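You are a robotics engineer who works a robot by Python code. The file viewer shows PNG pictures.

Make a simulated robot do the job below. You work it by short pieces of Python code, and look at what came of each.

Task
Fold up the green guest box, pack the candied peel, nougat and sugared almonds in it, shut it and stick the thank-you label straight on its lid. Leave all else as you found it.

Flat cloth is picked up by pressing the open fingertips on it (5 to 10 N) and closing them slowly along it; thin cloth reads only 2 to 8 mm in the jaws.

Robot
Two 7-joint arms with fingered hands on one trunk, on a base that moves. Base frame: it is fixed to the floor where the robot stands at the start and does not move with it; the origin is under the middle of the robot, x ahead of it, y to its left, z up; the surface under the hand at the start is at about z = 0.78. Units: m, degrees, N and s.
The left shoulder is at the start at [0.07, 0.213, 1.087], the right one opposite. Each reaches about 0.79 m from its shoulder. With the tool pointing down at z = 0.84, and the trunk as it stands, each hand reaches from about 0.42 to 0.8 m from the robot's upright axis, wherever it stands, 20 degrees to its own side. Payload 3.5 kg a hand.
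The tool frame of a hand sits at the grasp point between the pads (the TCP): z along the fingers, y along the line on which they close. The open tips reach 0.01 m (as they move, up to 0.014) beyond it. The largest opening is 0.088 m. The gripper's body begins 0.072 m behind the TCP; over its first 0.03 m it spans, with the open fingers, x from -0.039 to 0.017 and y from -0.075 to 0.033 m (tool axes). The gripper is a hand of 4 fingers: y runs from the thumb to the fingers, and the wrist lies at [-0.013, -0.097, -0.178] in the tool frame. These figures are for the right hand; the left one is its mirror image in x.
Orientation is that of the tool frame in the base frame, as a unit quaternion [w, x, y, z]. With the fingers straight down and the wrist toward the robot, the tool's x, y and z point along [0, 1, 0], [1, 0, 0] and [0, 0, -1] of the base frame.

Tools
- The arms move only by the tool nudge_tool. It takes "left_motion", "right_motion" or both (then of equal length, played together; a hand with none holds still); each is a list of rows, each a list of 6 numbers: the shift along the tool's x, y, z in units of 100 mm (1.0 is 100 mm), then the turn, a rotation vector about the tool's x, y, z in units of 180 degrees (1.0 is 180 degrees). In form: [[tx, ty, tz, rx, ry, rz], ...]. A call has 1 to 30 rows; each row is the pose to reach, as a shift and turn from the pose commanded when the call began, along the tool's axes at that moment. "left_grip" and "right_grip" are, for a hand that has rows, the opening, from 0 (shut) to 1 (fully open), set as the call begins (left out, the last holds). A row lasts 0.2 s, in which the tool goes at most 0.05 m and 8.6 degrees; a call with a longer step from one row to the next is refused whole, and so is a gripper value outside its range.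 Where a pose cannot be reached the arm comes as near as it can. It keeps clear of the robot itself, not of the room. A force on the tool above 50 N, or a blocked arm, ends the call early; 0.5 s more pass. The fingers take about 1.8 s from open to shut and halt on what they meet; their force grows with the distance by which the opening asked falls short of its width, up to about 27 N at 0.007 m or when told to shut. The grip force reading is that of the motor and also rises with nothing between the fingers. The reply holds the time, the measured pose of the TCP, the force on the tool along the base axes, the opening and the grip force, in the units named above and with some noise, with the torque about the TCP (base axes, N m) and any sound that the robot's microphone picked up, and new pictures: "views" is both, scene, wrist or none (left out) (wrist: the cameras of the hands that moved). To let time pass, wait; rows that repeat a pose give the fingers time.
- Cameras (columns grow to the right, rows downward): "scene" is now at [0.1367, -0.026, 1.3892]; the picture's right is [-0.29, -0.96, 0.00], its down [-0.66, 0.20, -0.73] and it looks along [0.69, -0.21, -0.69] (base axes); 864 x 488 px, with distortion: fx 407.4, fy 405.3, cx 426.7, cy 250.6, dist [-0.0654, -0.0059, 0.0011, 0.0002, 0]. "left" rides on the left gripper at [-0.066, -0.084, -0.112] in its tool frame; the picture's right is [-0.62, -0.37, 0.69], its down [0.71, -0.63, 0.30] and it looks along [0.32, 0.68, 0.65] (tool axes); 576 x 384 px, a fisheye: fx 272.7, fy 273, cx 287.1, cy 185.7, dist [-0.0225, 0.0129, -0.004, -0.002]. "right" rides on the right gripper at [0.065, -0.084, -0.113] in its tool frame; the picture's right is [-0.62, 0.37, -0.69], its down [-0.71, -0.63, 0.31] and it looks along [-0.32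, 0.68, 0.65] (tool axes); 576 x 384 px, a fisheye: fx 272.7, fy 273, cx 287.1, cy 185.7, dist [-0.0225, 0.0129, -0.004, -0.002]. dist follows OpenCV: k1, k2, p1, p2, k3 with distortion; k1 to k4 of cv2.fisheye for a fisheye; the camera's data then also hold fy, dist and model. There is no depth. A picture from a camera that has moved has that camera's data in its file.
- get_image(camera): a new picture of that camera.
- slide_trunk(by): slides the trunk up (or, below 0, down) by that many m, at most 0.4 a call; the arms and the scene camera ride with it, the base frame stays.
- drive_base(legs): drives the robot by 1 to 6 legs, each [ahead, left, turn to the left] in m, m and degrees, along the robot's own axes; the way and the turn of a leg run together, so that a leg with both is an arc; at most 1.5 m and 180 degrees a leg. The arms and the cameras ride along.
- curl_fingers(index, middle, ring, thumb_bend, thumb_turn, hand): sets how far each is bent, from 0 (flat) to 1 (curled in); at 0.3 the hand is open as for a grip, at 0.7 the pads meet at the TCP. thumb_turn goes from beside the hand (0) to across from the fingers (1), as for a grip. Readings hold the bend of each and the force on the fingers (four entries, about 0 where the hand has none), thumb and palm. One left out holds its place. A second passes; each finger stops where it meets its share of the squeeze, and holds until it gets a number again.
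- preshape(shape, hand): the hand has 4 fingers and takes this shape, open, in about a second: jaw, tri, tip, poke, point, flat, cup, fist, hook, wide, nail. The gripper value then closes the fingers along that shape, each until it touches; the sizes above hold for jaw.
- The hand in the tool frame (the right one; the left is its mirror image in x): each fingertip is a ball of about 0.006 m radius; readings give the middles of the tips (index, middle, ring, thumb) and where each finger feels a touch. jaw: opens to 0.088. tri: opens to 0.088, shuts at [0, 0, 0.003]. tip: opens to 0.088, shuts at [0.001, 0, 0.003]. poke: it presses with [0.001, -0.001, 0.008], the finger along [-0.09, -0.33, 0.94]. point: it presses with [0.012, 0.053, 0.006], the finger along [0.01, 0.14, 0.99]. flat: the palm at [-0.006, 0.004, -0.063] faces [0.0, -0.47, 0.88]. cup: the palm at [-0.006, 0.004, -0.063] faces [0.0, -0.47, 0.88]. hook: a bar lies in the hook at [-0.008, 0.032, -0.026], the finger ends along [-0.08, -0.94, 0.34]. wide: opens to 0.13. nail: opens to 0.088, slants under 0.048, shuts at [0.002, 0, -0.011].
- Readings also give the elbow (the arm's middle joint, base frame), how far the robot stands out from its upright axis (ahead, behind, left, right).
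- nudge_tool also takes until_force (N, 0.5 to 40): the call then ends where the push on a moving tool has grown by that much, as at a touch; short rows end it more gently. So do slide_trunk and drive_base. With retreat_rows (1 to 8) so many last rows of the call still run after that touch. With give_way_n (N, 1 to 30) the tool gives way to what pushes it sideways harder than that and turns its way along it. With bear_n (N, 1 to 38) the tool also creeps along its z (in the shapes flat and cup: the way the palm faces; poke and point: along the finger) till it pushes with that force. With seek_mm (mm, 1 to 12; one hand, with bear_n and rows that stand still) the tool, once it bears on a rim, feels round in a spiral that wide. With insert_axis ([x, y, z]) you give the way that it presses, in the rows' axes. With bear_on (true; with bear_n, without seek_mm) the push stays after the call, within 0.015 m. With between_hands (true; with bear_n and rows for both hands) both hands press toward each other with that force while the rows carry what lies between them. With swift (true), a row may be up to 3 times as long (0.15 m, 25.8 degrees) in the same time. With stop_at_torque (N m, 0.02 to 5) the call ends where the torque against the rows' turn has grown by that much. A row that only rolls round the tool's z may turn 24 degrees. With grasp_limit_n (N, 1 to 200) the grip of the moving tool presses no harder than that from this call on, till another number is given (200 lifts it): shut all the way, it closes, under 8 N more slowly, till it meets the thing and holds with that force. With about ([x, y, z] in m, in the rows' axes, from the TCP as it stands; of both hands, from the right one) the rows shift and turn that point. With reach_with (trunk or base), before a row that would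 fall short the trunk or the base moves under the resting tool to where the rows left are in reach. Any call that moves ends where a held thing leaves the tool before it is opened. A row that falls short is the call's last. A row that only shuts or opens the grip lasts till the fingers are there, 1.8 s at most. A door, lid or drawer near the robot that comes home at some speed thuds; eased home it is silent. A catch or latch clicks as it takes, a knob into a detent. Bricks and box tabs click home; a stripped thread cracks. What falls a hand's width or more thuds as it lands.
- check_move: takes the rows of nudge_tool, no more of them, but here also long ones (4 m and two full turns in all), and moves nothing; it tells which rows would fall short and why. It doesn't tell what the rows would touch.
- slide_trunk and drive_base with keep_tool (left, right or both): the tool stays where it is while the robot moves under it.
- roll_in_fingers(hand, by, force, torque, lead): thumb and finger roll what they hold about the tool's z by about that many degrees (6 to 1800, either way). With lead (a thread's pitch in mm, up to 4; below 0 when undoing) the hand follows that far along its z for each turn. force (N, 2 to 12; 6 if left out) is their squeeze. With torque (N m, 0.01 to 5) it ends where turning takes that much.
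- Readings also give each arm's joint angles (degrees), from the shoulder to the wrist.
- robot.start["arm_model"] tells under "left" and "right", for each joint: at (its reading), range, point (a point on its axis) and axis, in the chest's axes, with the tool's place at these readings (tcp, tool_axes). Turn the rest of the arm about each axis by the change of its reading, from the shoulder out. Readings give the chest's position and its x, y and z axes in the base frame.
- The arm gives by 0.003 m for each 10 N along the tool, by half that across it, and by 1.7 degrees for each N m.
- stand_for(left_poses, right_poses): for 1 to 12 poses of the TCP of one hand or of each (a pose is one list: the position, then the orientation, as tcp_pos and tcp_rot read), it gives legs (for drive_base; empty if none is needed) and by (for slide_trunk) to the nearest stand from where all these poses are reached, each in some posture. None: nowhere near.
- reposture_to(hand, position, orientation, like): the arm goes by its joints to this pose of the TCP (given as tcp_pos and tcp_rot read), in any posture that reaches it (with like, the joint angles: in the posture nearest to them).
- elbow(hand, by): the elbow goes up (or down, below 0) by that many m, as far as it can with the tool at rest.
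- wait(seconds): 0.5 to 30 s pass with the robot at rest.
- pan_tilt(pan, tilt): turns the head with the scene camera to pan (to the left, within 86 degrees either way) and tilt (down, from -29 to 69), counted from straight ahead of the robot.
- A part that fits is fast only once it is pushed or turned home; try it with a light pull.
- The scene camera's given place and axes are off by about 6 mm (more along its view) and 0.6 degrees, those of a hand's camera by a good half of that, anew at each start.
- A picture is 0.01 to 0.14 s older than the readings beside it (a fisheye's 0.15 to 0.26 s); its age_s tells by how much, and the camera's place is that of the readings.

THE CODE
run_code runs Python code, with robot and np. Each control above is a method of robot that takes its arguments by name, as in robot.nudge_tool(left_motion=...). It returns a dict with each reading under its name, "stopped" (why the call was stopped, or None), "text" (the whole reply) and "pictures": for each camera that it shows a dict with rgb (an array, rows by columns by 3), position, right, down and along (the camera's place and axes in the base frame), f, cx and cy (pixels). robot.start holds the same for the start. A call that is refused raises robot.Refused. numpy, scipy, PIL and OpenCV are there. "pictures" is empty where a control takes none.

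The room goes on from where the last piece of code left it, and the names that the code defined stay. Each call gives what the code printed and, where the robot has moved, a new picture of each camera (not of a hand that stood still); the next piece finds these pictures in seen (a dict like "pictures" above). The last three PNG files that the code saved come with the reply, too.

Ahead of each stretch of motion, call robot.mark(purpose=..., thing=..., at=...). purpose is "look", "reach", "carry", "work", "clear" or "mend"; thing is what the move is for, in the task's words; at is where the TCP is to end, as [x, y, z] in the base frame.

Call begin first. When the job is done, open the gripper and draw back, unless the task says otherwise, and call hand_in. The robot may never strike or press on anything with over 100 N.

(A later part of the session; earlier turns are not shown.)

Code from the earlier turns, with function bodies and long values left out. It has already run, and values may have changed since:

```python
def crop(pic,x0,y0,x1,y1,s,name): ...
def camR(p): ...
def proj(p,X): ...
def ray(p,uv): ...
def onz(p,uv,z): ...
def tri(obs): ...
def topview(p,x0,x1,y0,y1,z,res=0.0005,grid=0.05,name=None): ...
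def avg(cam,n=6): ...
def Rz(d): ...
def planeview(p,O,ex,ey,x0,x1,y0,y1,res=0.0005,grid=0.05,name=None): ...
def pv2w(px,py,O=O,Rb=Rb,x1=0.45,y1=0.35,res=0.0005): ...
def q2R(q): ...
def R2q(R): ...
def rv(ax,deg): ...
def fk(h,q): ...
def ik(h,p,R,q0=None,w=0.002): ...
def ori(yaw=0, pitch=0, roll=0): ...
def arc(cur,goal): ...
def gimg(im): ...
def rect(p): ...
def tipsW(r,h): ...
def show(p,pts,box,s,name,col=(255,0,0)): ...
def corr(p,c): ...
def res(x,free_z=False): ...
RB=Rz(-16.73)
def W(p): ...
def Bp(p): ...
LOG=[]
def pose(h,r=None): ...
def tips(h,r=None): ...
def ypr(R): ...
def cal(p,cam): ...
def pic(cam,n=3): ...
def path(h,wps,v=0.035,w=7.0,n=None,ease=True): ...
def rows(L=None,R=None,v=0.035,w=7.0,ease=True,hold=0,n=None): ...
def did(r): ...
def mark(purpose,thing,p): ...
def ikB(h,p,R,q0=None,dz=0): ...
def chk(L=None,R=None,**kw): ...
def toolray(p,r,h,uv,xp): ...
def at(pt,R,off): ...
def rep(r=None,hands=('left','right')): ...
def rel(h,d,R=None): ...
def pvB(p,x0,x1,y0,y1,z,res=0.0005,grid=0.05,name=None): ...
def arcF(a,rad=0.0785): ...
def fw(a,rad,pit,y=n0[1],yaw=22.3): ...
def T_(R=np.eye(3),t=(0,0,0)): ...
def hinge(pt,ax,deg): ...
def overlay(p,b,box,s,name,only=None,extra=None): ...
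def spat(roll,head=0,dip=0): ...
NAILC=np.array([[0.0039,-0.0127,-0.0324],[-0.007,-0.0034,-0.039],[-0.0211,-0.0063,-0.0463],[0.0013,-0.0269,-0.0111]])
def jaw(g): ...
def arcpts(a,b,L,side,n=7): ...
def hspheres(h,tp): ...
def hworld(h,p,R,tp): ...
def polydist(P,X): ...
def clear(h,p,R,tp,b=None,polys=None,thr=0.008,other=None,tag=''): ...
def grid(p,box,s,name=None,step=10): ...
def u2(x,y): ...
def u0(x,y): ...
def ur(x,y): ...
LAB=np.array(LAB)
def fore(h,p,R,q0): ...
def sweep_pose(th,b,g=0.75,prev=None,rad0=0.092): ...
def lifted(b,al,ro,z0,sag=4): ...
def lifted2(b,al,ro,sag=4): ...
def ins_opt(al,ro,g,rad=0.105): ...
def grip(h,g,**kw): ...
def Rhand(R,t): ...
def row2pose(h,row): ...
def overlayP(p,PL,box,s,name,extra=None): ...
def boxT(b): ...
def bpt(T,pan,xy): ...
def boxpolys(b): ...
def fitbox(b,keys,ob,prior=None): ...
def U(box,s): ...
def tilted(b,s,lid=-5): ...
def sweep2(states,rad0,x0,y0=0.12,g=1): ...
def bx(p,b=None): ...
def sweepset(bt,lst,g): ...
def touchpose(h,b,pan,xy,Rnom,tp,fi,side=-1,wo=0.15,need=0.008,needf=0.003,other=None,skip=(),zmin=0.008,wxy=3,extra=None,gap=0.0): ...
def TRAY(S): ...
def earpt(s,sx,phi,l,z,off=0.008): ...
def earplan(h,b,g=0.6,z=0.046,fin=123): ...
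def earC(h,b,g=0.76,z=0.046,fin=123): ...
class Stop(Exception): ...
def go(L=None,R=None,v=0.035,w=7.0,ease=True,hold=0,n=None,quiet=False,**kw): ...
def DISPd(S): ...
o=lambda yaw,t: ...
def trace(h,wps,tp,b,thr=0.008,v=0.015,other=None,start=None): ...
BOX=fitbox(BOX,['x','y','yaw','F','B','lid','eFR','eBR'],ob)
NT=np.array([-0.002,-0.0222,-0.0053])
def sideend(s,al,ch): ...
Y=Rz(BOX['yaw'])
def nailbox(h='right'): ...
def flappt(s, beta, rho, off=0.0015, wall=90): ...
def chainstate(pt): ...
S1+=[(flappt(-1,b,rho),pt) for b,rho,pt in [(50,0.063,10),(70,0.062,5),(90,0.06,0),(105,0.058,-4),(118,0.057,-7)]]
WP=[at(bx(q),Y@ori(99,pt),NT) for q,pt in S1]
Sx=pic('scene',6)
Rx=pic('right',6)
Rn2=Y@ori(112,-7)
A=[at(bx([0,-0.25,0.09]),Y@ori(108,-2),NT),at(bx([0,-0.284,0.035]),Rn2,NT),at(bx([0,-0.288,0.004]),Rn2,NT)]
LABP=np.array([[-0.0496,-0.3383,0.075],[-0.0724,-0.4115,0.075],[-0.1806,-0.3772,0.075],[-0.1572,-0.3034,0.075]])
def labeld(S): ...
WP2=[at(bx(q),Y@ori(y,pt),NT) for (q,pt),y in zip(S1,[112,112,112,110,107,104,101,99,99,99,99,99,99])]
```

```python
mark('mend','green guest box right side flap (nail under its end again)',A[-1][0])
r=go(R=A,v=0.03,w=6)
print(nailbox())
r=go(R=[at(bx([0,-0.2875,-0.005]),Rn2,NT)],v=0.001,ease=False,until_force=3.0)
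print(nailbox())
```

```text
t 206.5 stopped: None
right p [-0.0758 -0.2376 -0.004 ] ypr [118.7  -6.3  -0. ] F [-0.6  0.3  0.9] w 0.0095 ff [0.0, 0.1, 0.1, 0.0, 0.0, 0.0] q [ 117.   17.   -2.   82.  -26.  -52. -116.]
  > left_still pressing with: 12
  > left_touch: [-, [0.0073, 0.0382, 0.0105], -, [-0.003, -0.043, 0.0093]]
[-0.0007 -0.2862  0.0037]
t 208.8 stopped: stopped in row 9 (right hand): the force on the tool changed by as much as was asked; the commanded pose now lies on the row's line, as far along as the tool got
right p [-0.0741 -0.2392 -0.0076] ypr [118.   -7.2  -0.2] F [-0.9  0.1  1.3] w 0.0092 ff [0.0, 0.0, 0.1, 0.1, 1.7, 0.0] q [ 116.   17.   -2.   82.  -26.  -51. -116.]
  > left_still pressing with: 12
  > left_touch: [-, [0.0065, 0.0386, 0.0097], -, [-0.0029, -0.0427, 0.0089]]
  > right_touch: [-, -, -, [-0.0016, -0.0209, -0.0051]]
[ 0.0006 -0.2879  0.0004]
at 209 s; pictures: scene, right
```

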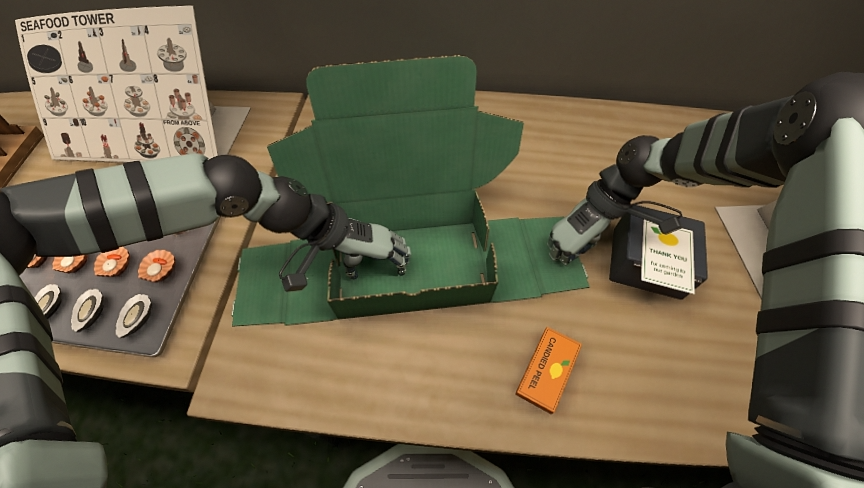

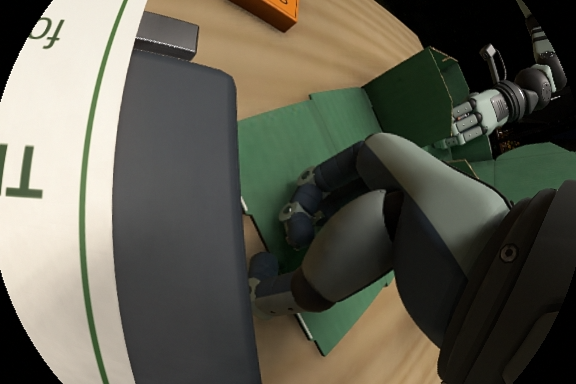

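```python
def raw(h,ds,R=None,**kw):
    R=pose(h)[1] if R is None else R
    rw=[list(map(float,np.r_[R.T@np.asarray(d)/0.1,0,0,0])) for d in ds]
    r=did(robot.nudge_tool(**{h+'_motion':rw},**kw));rep(r,[h]);return r
ds=[Y@[0,0.0005,-0.0008],Y@[0,0.0015,-0.0013]]+[Y@[0,0.0015+0.0012*i,-0.0013] for i in range(1,11)]
r=raw('right',ds,Rn2,until_force=9)
print(nailbox(), np.round((tips('right')[3]-pose('right')[0])@pose('right')[1],4))
Rx=pic('right');overlayP(Rx,boxpolys(BOX),(190,180,350,370),5,'r.png')
```

```text
t 211.7 stopped: stopped in row 12 (right hand): the force on the tool changed by as much as was asked; the commanded pose now lies on the row's line, as far along as the tool got
right p [-0.0743 -0.2336 -0.0074] ypr [117.8  -7.7  -0.1] F [ 0.5 -3.5  3.6] w 0.0103 ff [0.1, 0.0, 0.0, 0.1, 5.2, 0.0] q [ 116.   16.   -2.   83.  -25.  -50. -115.]
  > left_still pressing with: 12
  > left_touch: [-, [0.0073, 0.0399, 0.01], -, [-0.0035, -0.0439, 0.0092]]
  > right_touch: [-, -, -, [-0.0016, -0.0233, -0.0044]]
[ 0.0009 -0.2823  0.0008] [ 0.0016 -0.0265 -0.0106]
at 212 s; pictures: scene, right, r.png
```

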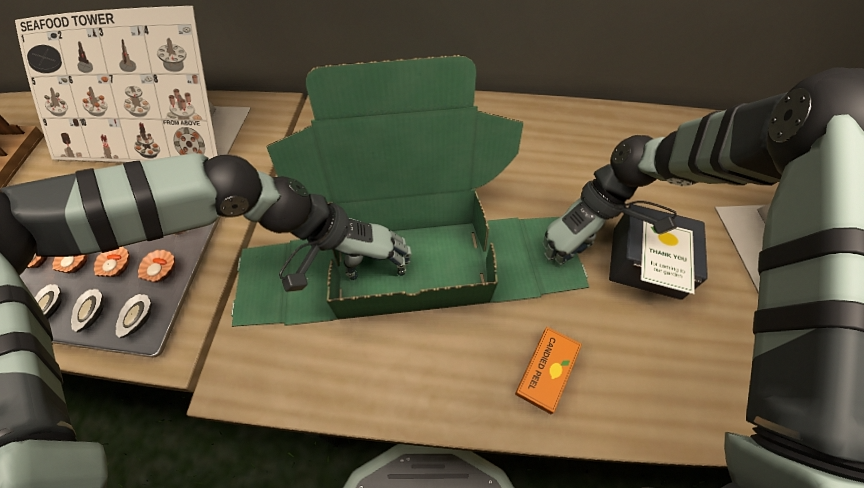

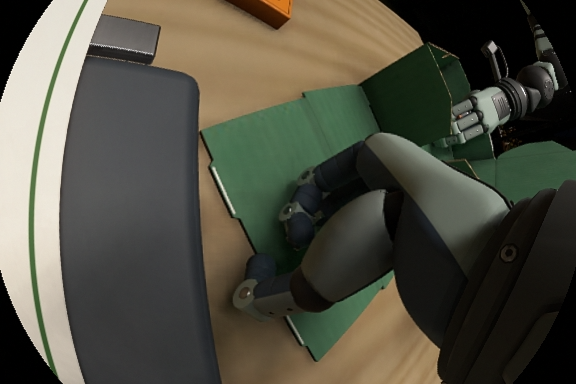

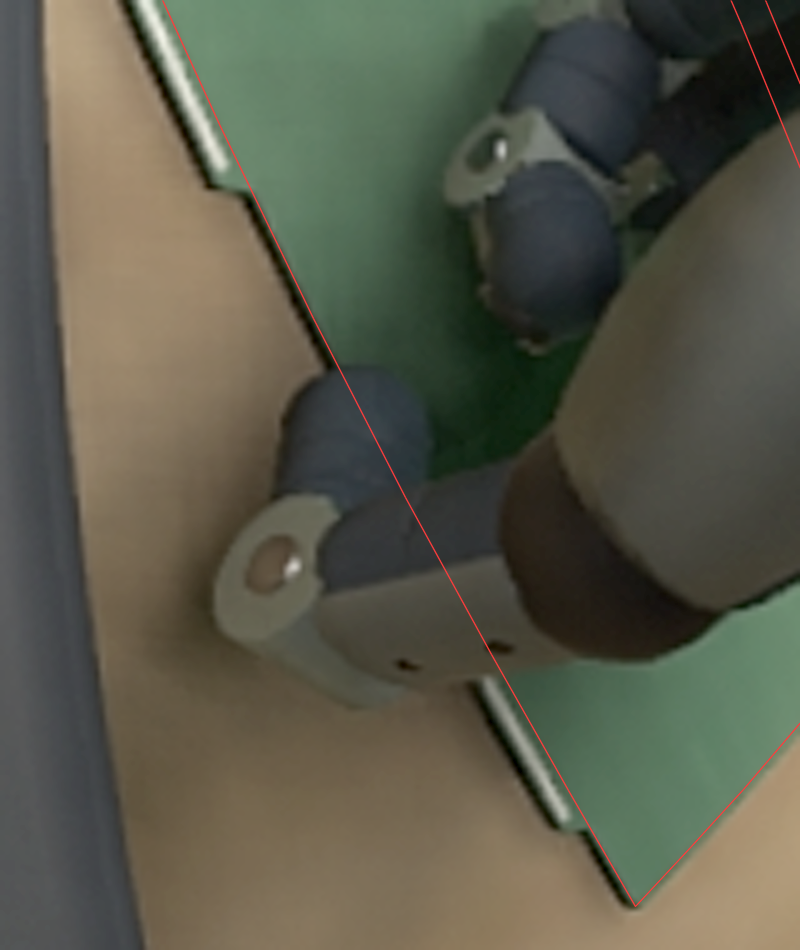

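```python
mark('mend','green guest box right side flap (raise its end a little)',pose('right')[0]+[0,-0.002,0.014])
ds=[Y@[0,y*0.001,z*0.001] for y,z in [(0.8,0.5),(1.3,2),(1.5,5),(1.7,8),(1.9,11),(2.1,14),(2.2,15.5),(1.2,15.5),(0.2,15.5),(-0.8,15.3),(-2,15),(-4,14)]]
r=raw('right',ds,Rn2)
print(nailbox())
Rx=pic('right');overlayP(Rx,boxpolys(BOX),(150,80,400,384),3.5,'r.png')
Sx=pic('scene',6);overlayP(Sx,boxpolys(BOX),(480,190,620,320),8,'s.png')
```

```text
t 214.6 stopped: None
right p [-0.0765 -0.2347  0.0043] ypr [118.4  -7.1   0.1] F [0.2 0.8 0. ] w 0.0096 ff [0.0, 0.0, 0.1, 0.0, 0.0, 0.0] q [ 118.   17.   -2.   83.  -26.  -52. -115.]
  > left_still pressing with: 12
  > left_touch: [-, [0.007, 0.0397, 0.0098], -, [-0.003, -0.044, 0.0092]]
[-0.0011 -0.2832  0.0123]
at 215 s; pictures: scene, right, left, r.png, s.png
```

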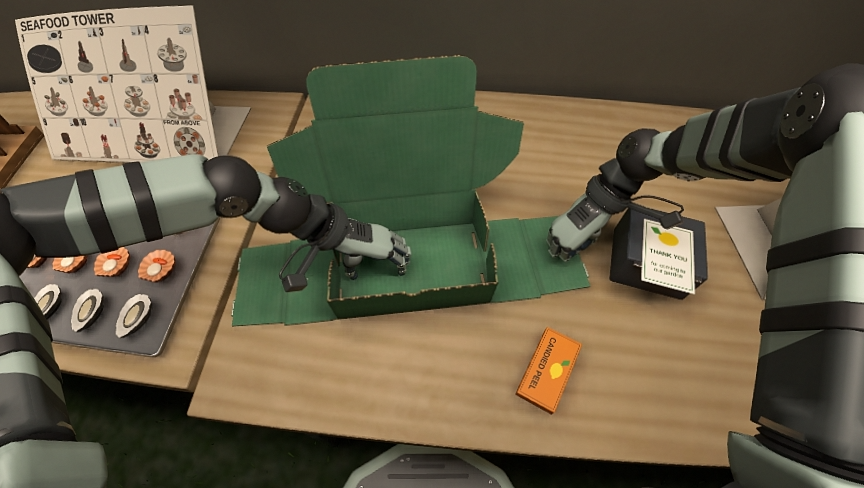

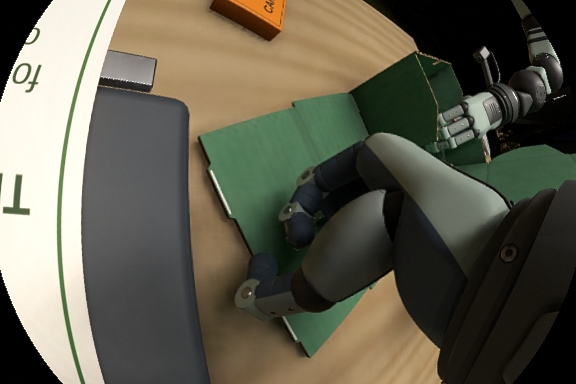

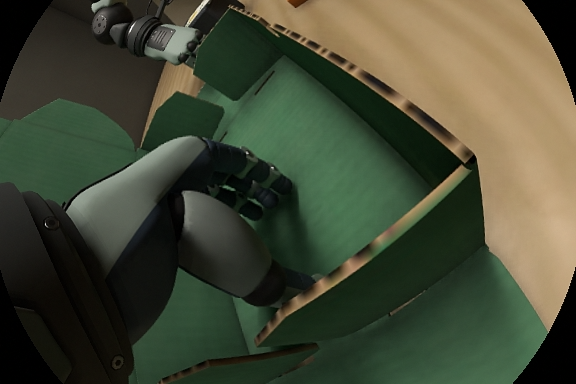

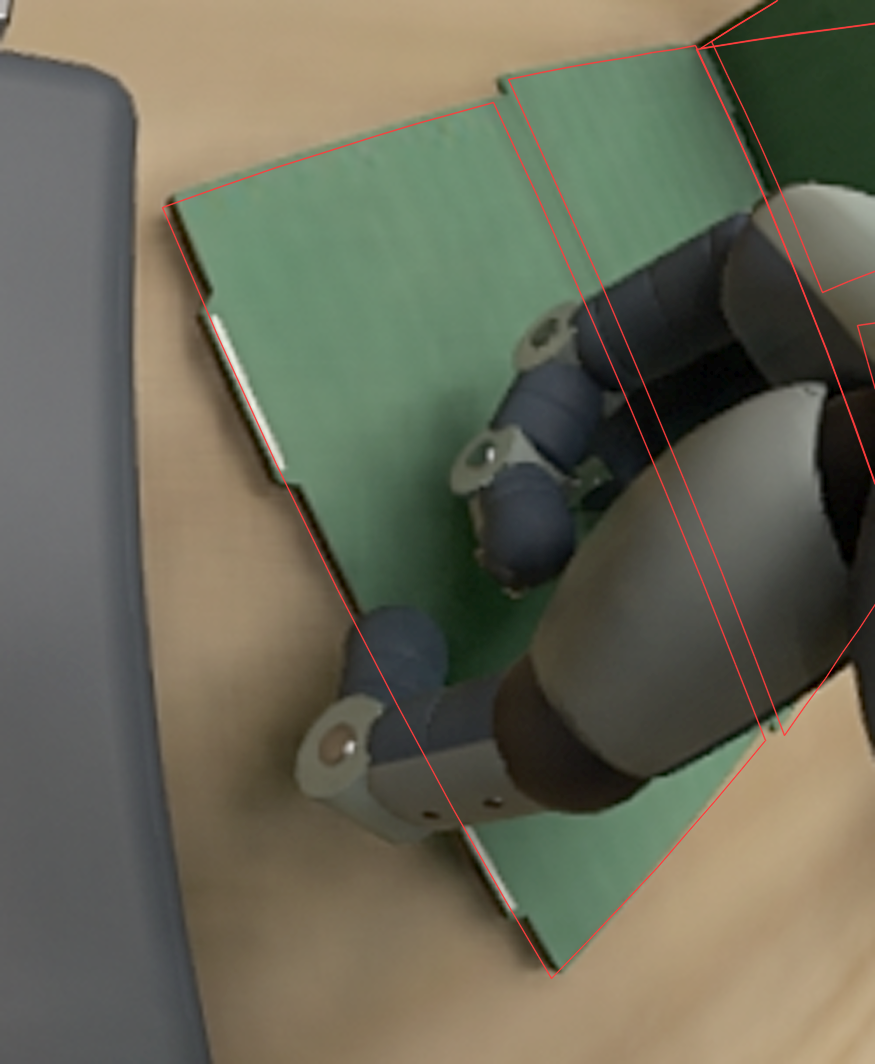

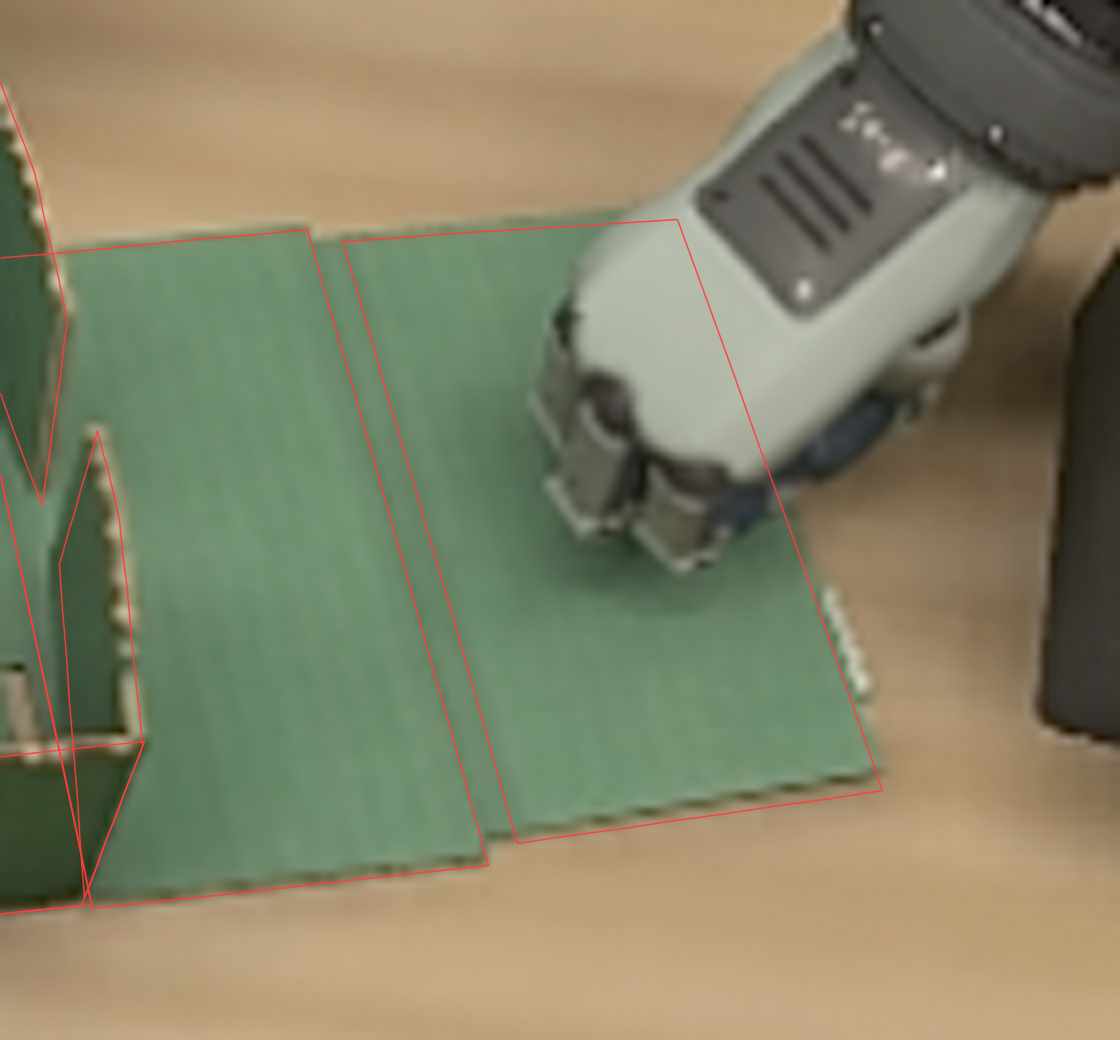

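```python
mark('mend','green guest box right side flap (nail under its end)',pose('right')[0]+[0,0.004,-0.012])
ds=[Y@[0,y*0.001,z*0.001] for y,z in [(-2,-2),(-3,-6),(-3,-10),(-2.5,-12.3),(-1.5,-12.7),(0,-12.7),(1.5,-12.7),(3,-12.7),(4.2,-12.7),(5.4,-12.7),(6.6,-12.7),(7.8,-12.7),(9,-12.7),(10,-12.7),(11,-12.7)]]
r=raw('right',ds,Rn2,until_force=7)
print(nailbox(), np.round((tips('right')[3]-pose('right')[0])@pose('right')[1],4))
Rx=pic('right');overlayP(Rx,boxpolys(BOX),(150,80,400,384),3.5,'r.png')
Sx=pic('scene',6);overlayP(Sx,boxpolys(BOX),(480,190,620,320),8,'s.png')
```

```text
t 217.5 stopped: stopped in row 12 (right hand): the force on the tool changed by as much as was asked; the commanded pose now lies on the row's line, as far along as the tool got
right p [-0.0749 -0.2328 -0.0071] ypr [117.9  -7.3  -0.1] F [-0.1 -2.7  2.2] w 0.0103 ff [0.0, 0.0, 0.0, 0.1, 3.9, 0.0] q [ 116.   16.   -2.   82.  -26.  -50. -115.]
  > left_still pressing with: 12
  > left_touch: [-, [0.0071, 0.0379, 0.0101], -, [-0.0024, -0.0429, 0.0092]]
  > right_touch: [-, -, -, [-0.0014, -0.0227, -0.0089]]
[ 0.0005 -0.2815  0.001 ] [ 0.0014 -0.0272 -0.0111]
at 218 s; pictures: scene, right, r.png, s.png
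```

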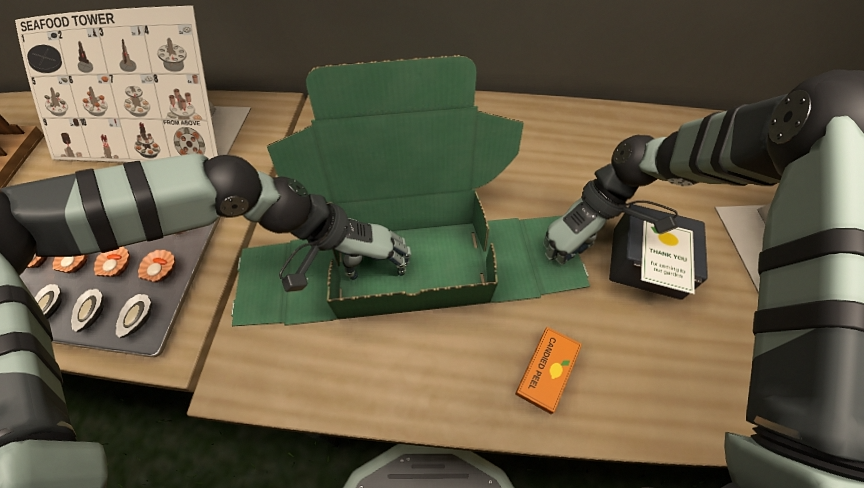

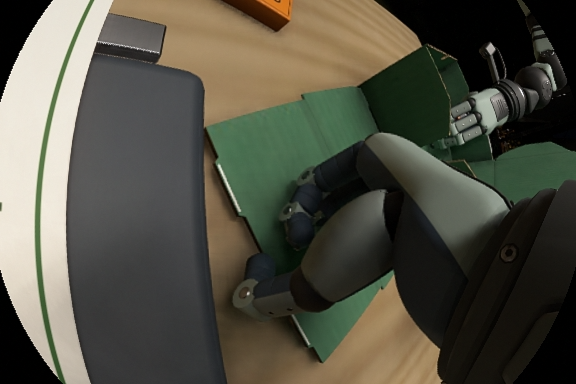

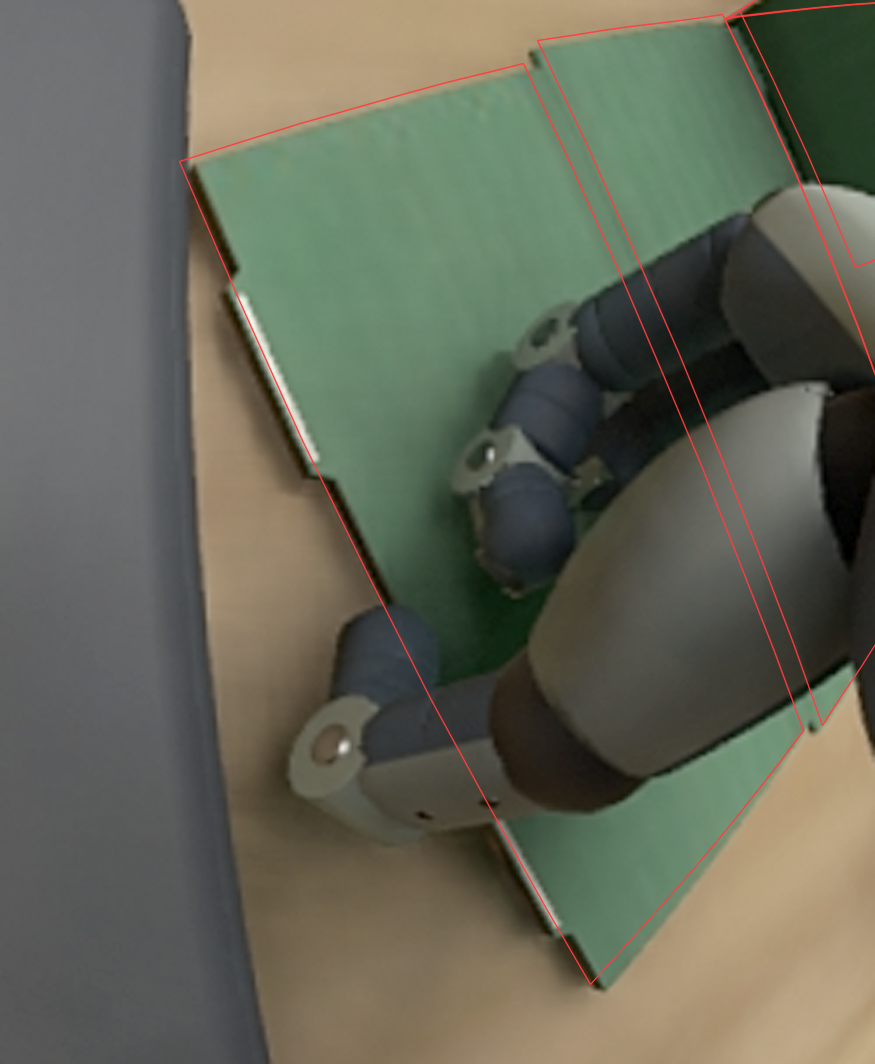

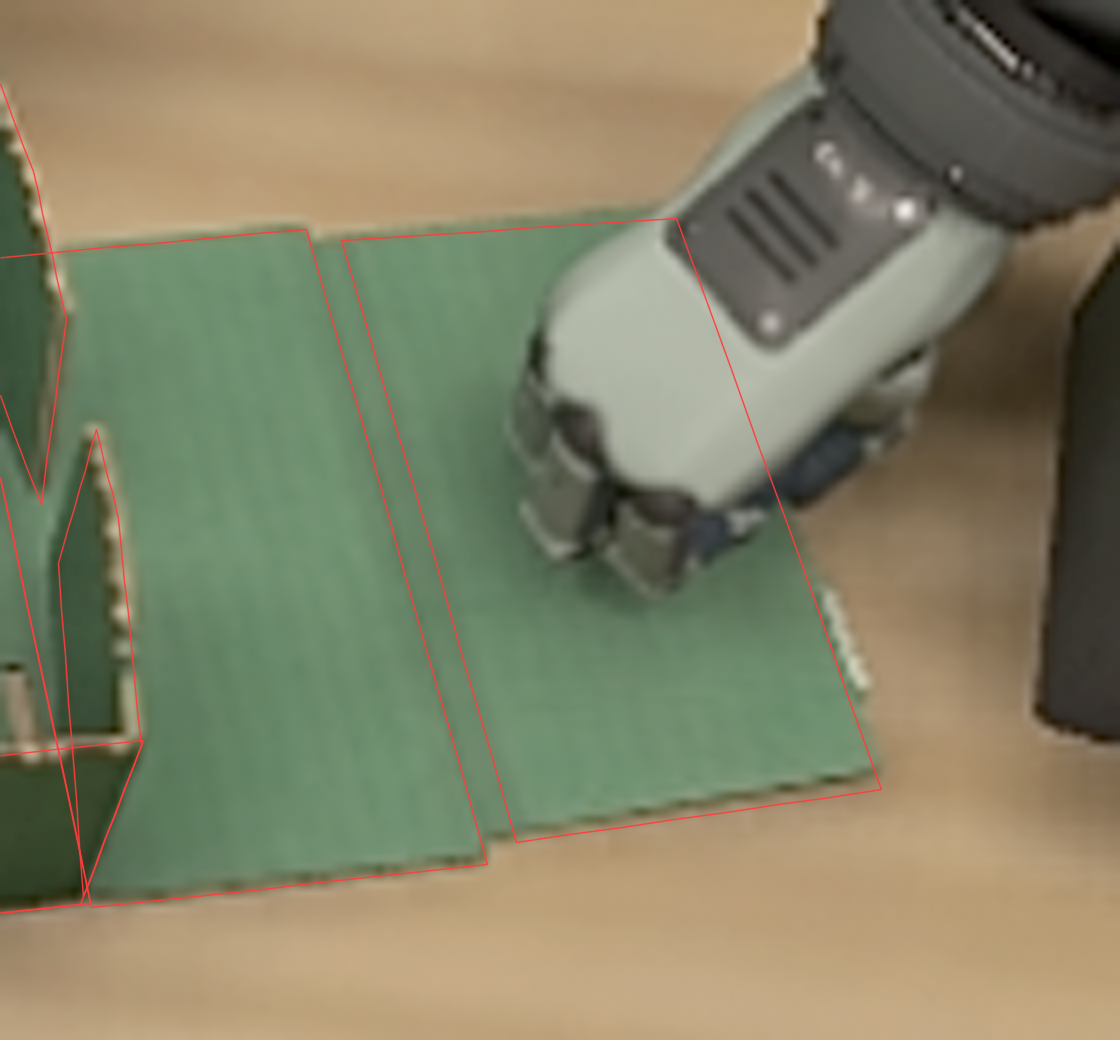

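```python
CT=np.array([-0.0007,-0.0212,-0.010])
p,R=pose('right');print(Y.T@(p+R@CT-bx([0,0,0])))
S1a=[(sideend(-1,a,c),pt,yw) for a,c,pt,yw in [(4,0.1598,-7,112),(9,0.159,-7,112),(15,0.1578,-7,112),(25,0.155,-7,110),(35,0.152,-6,108),(45,0.150,-4,106)]]
WPa=[at(bx(q),Y@ori(yw,pt),CT) for q,pt,yw in S1a]
mark('work','green guest box right side wall (fold up)',WP[-1][0])
r=go(R=WPa,v=0.008,w=4,ease=False)
p,R=pose('right');q=Y.T@(p+R@CT-bx([0,0,0]));print(q)
w,k=chainstate(q);b=dict(BOX,sR=w,bR=k/2,iR=k/2)
Rx=pic('right');overlayP(Rx,boxpolys(b),(0,0,576,384),2,'r.png')
Sx=pic('scene');overlayP(Sx,boxpolys(b),(300,80,660,360),3,'s.png')
```

```text
[-0.0013 -0.2805  0.0055]
t 221.1 stopped: None
right p [-0.0789 -0.1769  0.0964] ypr [112.8  -4.    0.4] F [-1.3 -2.   0.7] w 0.0104 ff [0.0, 0.1, 0.1, 0.0, 2.7, 0.0] q [ 131.   16.    4.   91.  -25.  -55. -101.]
  > left_still pressing with: 12
  > left_touch: [-, [0.0061, 0.0371, 0.0103], -, [-0.0033, -0.0428, 0.0085]]
  > right_touch: [-, -, -, [-0.0006, -0.0232, -0.0048]]
[-0.0004 -0.2258  0.1078]
at 221 s; pictures: scene, right, r.png, s.png
```

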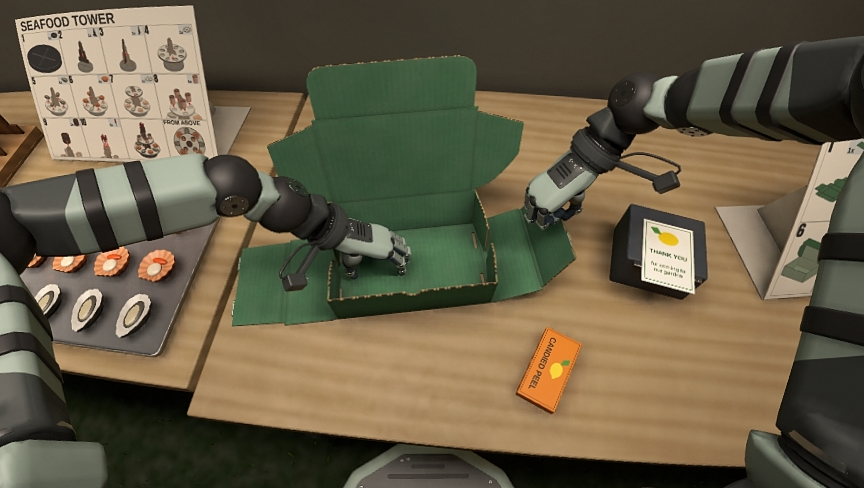

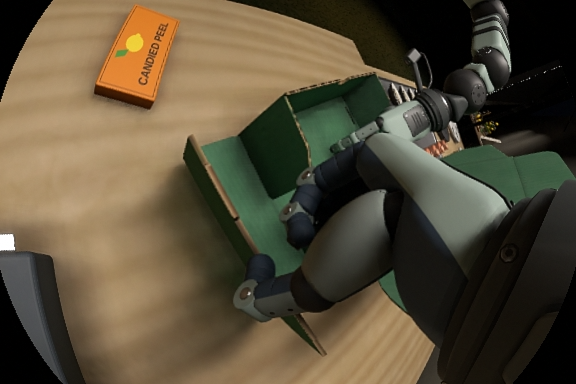

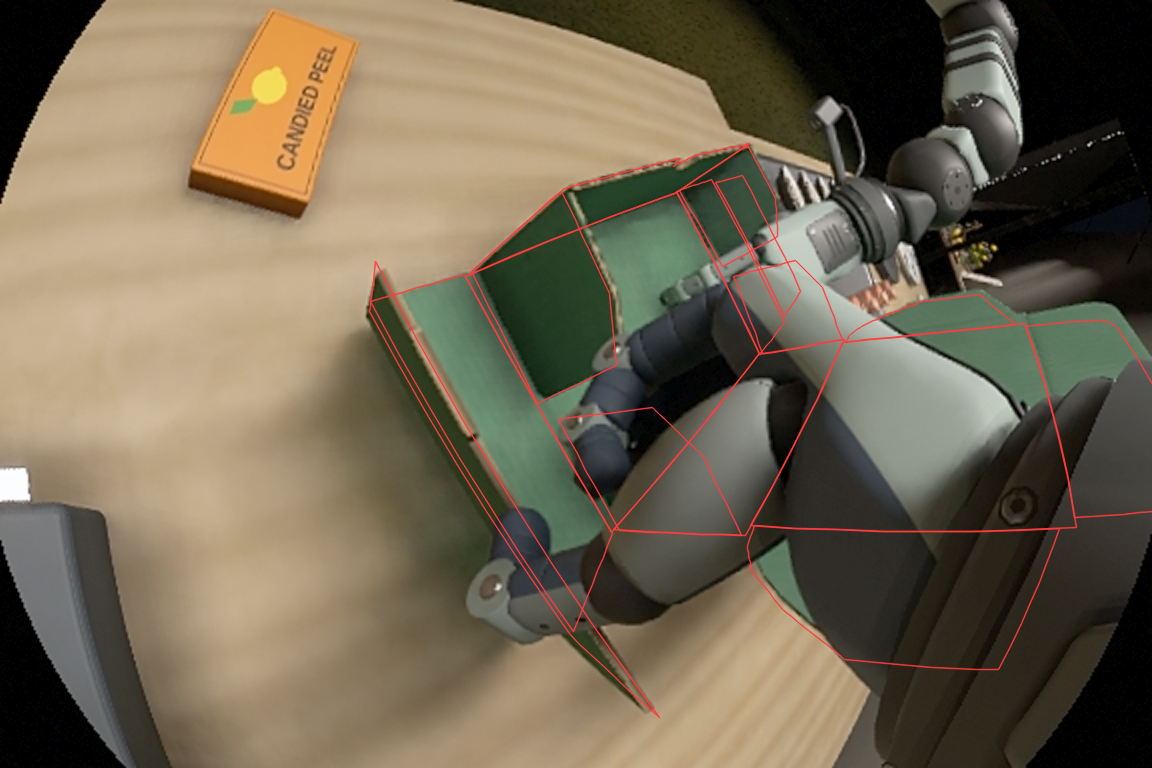

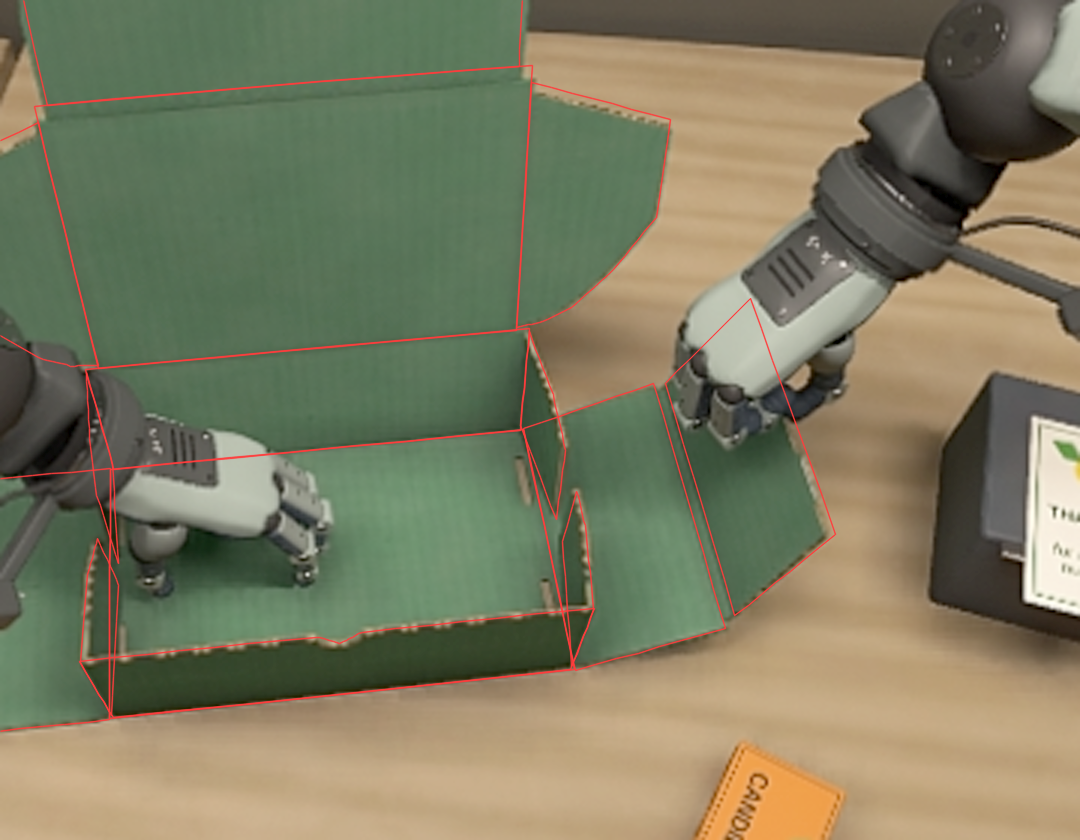

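```python
print(nailbox())
S1b=[(sideend(-1,a,c),pt,yw) for a,c,pt,yw in [(60,0.145,3,104),(75,0.143,10,101),(90,0.141,14,99),(102,0.140,14,99)]]
S1b+=[(flappt(-1,50,0.062),10,99)]
WPb=[at(bx(q),Y@ori(yw,pt),NT) for q,pt,yw in S1b]
r=go(R=WPb,v=0.01,w=4,ease=False)
q=nailbox();print(q)
w,k=chainstate(q);b=dict(BOX,sR=w,bR=k/2,iR=k/2)
Rx=pic('right');overlayP(Rx,boxpolys(b),(0,0,576,384),2,'r.png')
Sx=pic('scene');overlayP(Sx,boxpolys(b),(300,80,660,360),3,'s.png')
```

```text
[ 0.0012 -0.2267  0.1032]
t 225.1 stopped: None
right p [-0.0948 -0.0177  0.1254] ypr [105.6  10.1  -0.2] F [-0.4 -1.2  0.8] w 0.0097 ff [0.0, 0.1, 0.0, 0.1, 1.2, 0.1] q [127.  15.  23.  94. -26. -42. -83.]
  > left_still pressing with: 12
  > left_touch: [-, [0.0064, 0.0384, 0.0102], -, [-0.0023, -0.044, 0.0089]]
  > right_touch: [-, -, -, [-0.0015, -0.0225, -0.0059]]
[ 0.0007 -0.0686  0.1267]
at 225 s; pictures: scene, right, r.png, s.png
```

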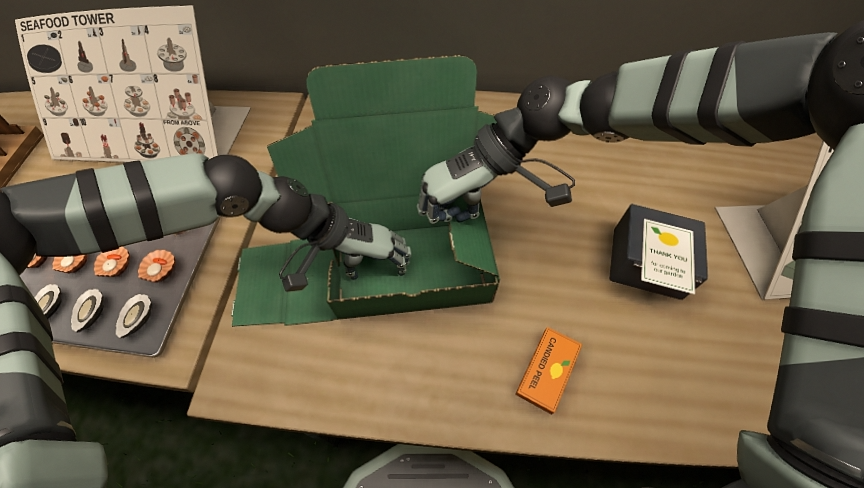

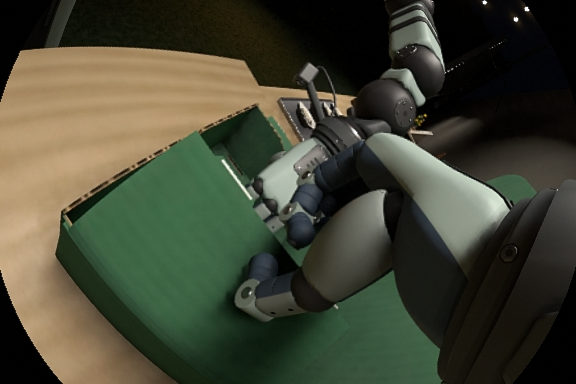

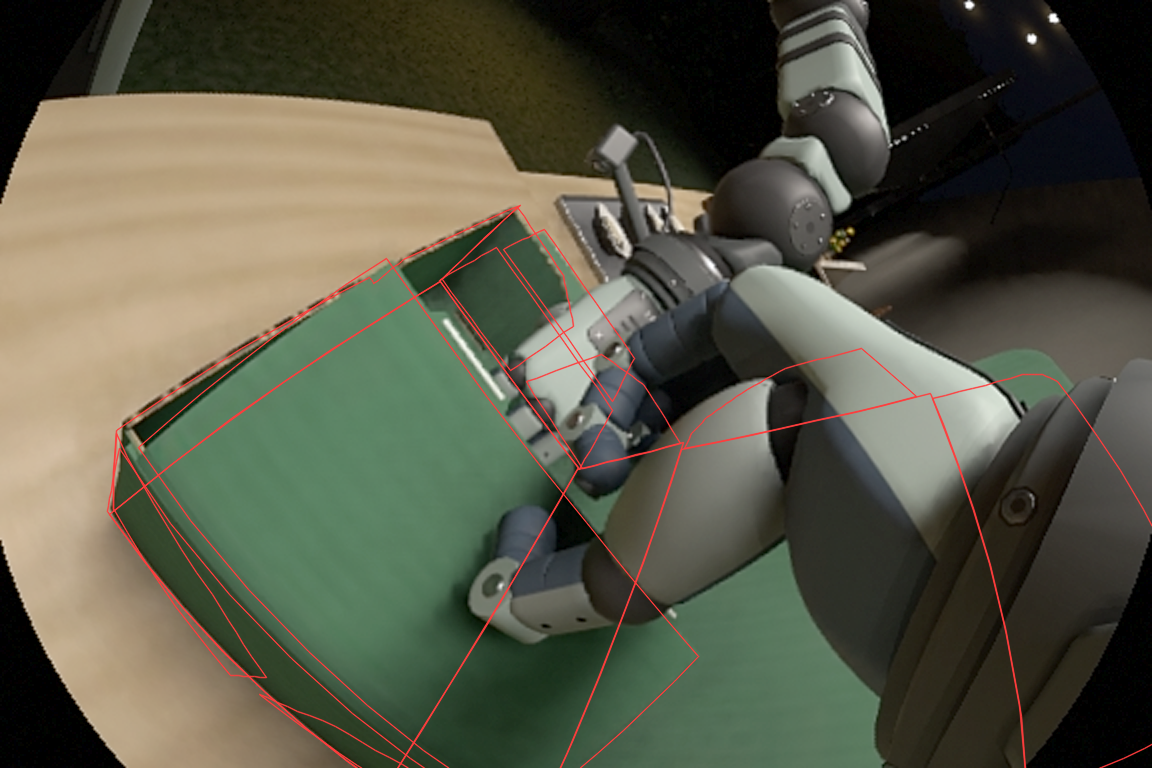

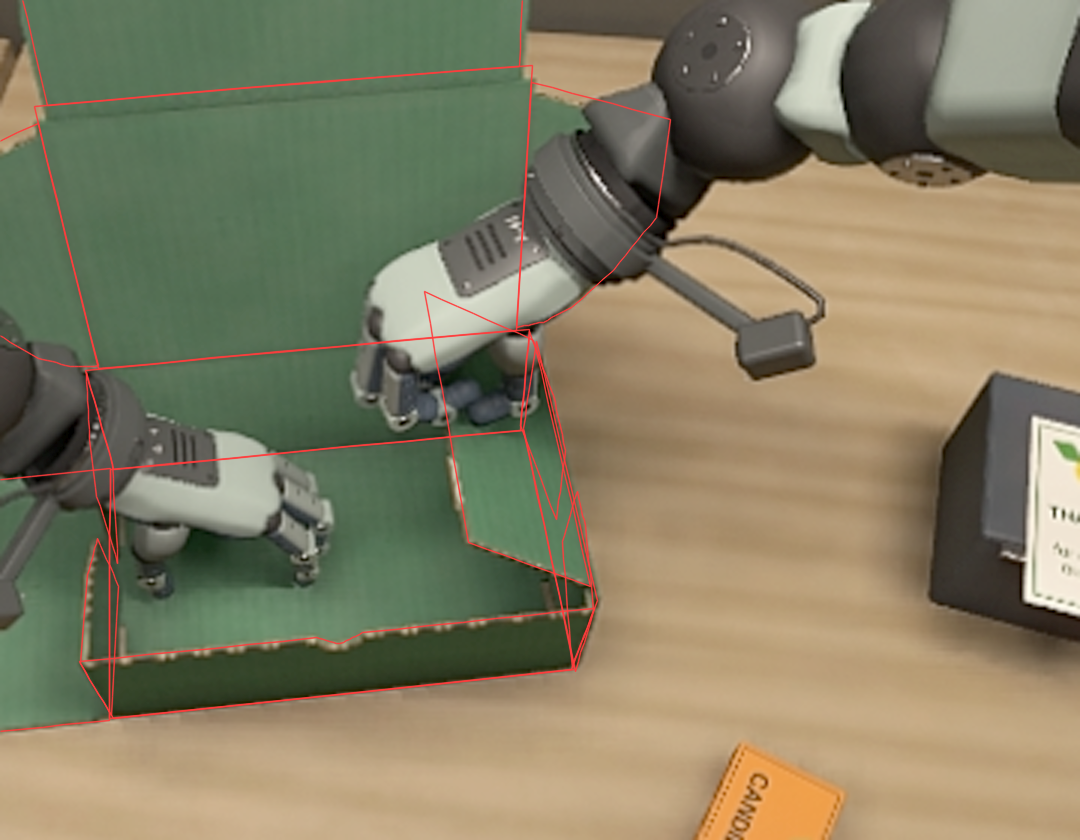

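```python
WPc=[at(bx(flappt(-1,b_,rho)),Y@ori(99,pt),NT) for b_,rho,pt in [(70,0.061,5),(90,0.06,0),(105,0.058,-4),(116,0.057,-7)]]
r=go(R=WPc,v=0.012,w=4,hold=3)
q=nailbox();print(q)
w,k=chainstate(q);b=dict(BOX,sR=w,bR=k/2,iR=k/2);print(w,k)
Rx=pic('right');overlayP(Rx,boxpolys(b),(0,0,576,384),2,'r.png')
Sx=pic('scene');overlayP(Sx,boxpolys(b),(300,80,660,360),3,'s.png')
Lx=pic('left');overlayP(Lx,boxpolys(b),(0,0,400,260),3,'l.png')
```

```text
t 227.5 stopped: None
right p [-0.0973 -0.0121  0.0542] ypr [105.3  -7.3  -0.1] F [-0.1  0.7  1.8] w 0.0089 ff [0.1, 0.1, 0.0, 0.1, 2.3, 0.0] q [126.   0.  21.  94. -15. -34. -84.]
  > left_mean force: [-0.65, -1.72, 12.47]
  > left_still pressing with: 12
  > left_touch: [-, [0.0067, 0.039, 0.0098], -, [-0.0026, -0.043, 0.0098]]
  > right_mean force: [0.97, 1.72, 1.9]
  > right_touch: [-, -, -, [0.0044, -0.0278, -0.0067]]
[-0.0015 -0.0614  0.0623]
90 111.17118012132211
at 228 s; pictures: scene, right, r.png, s.png, l.png
```

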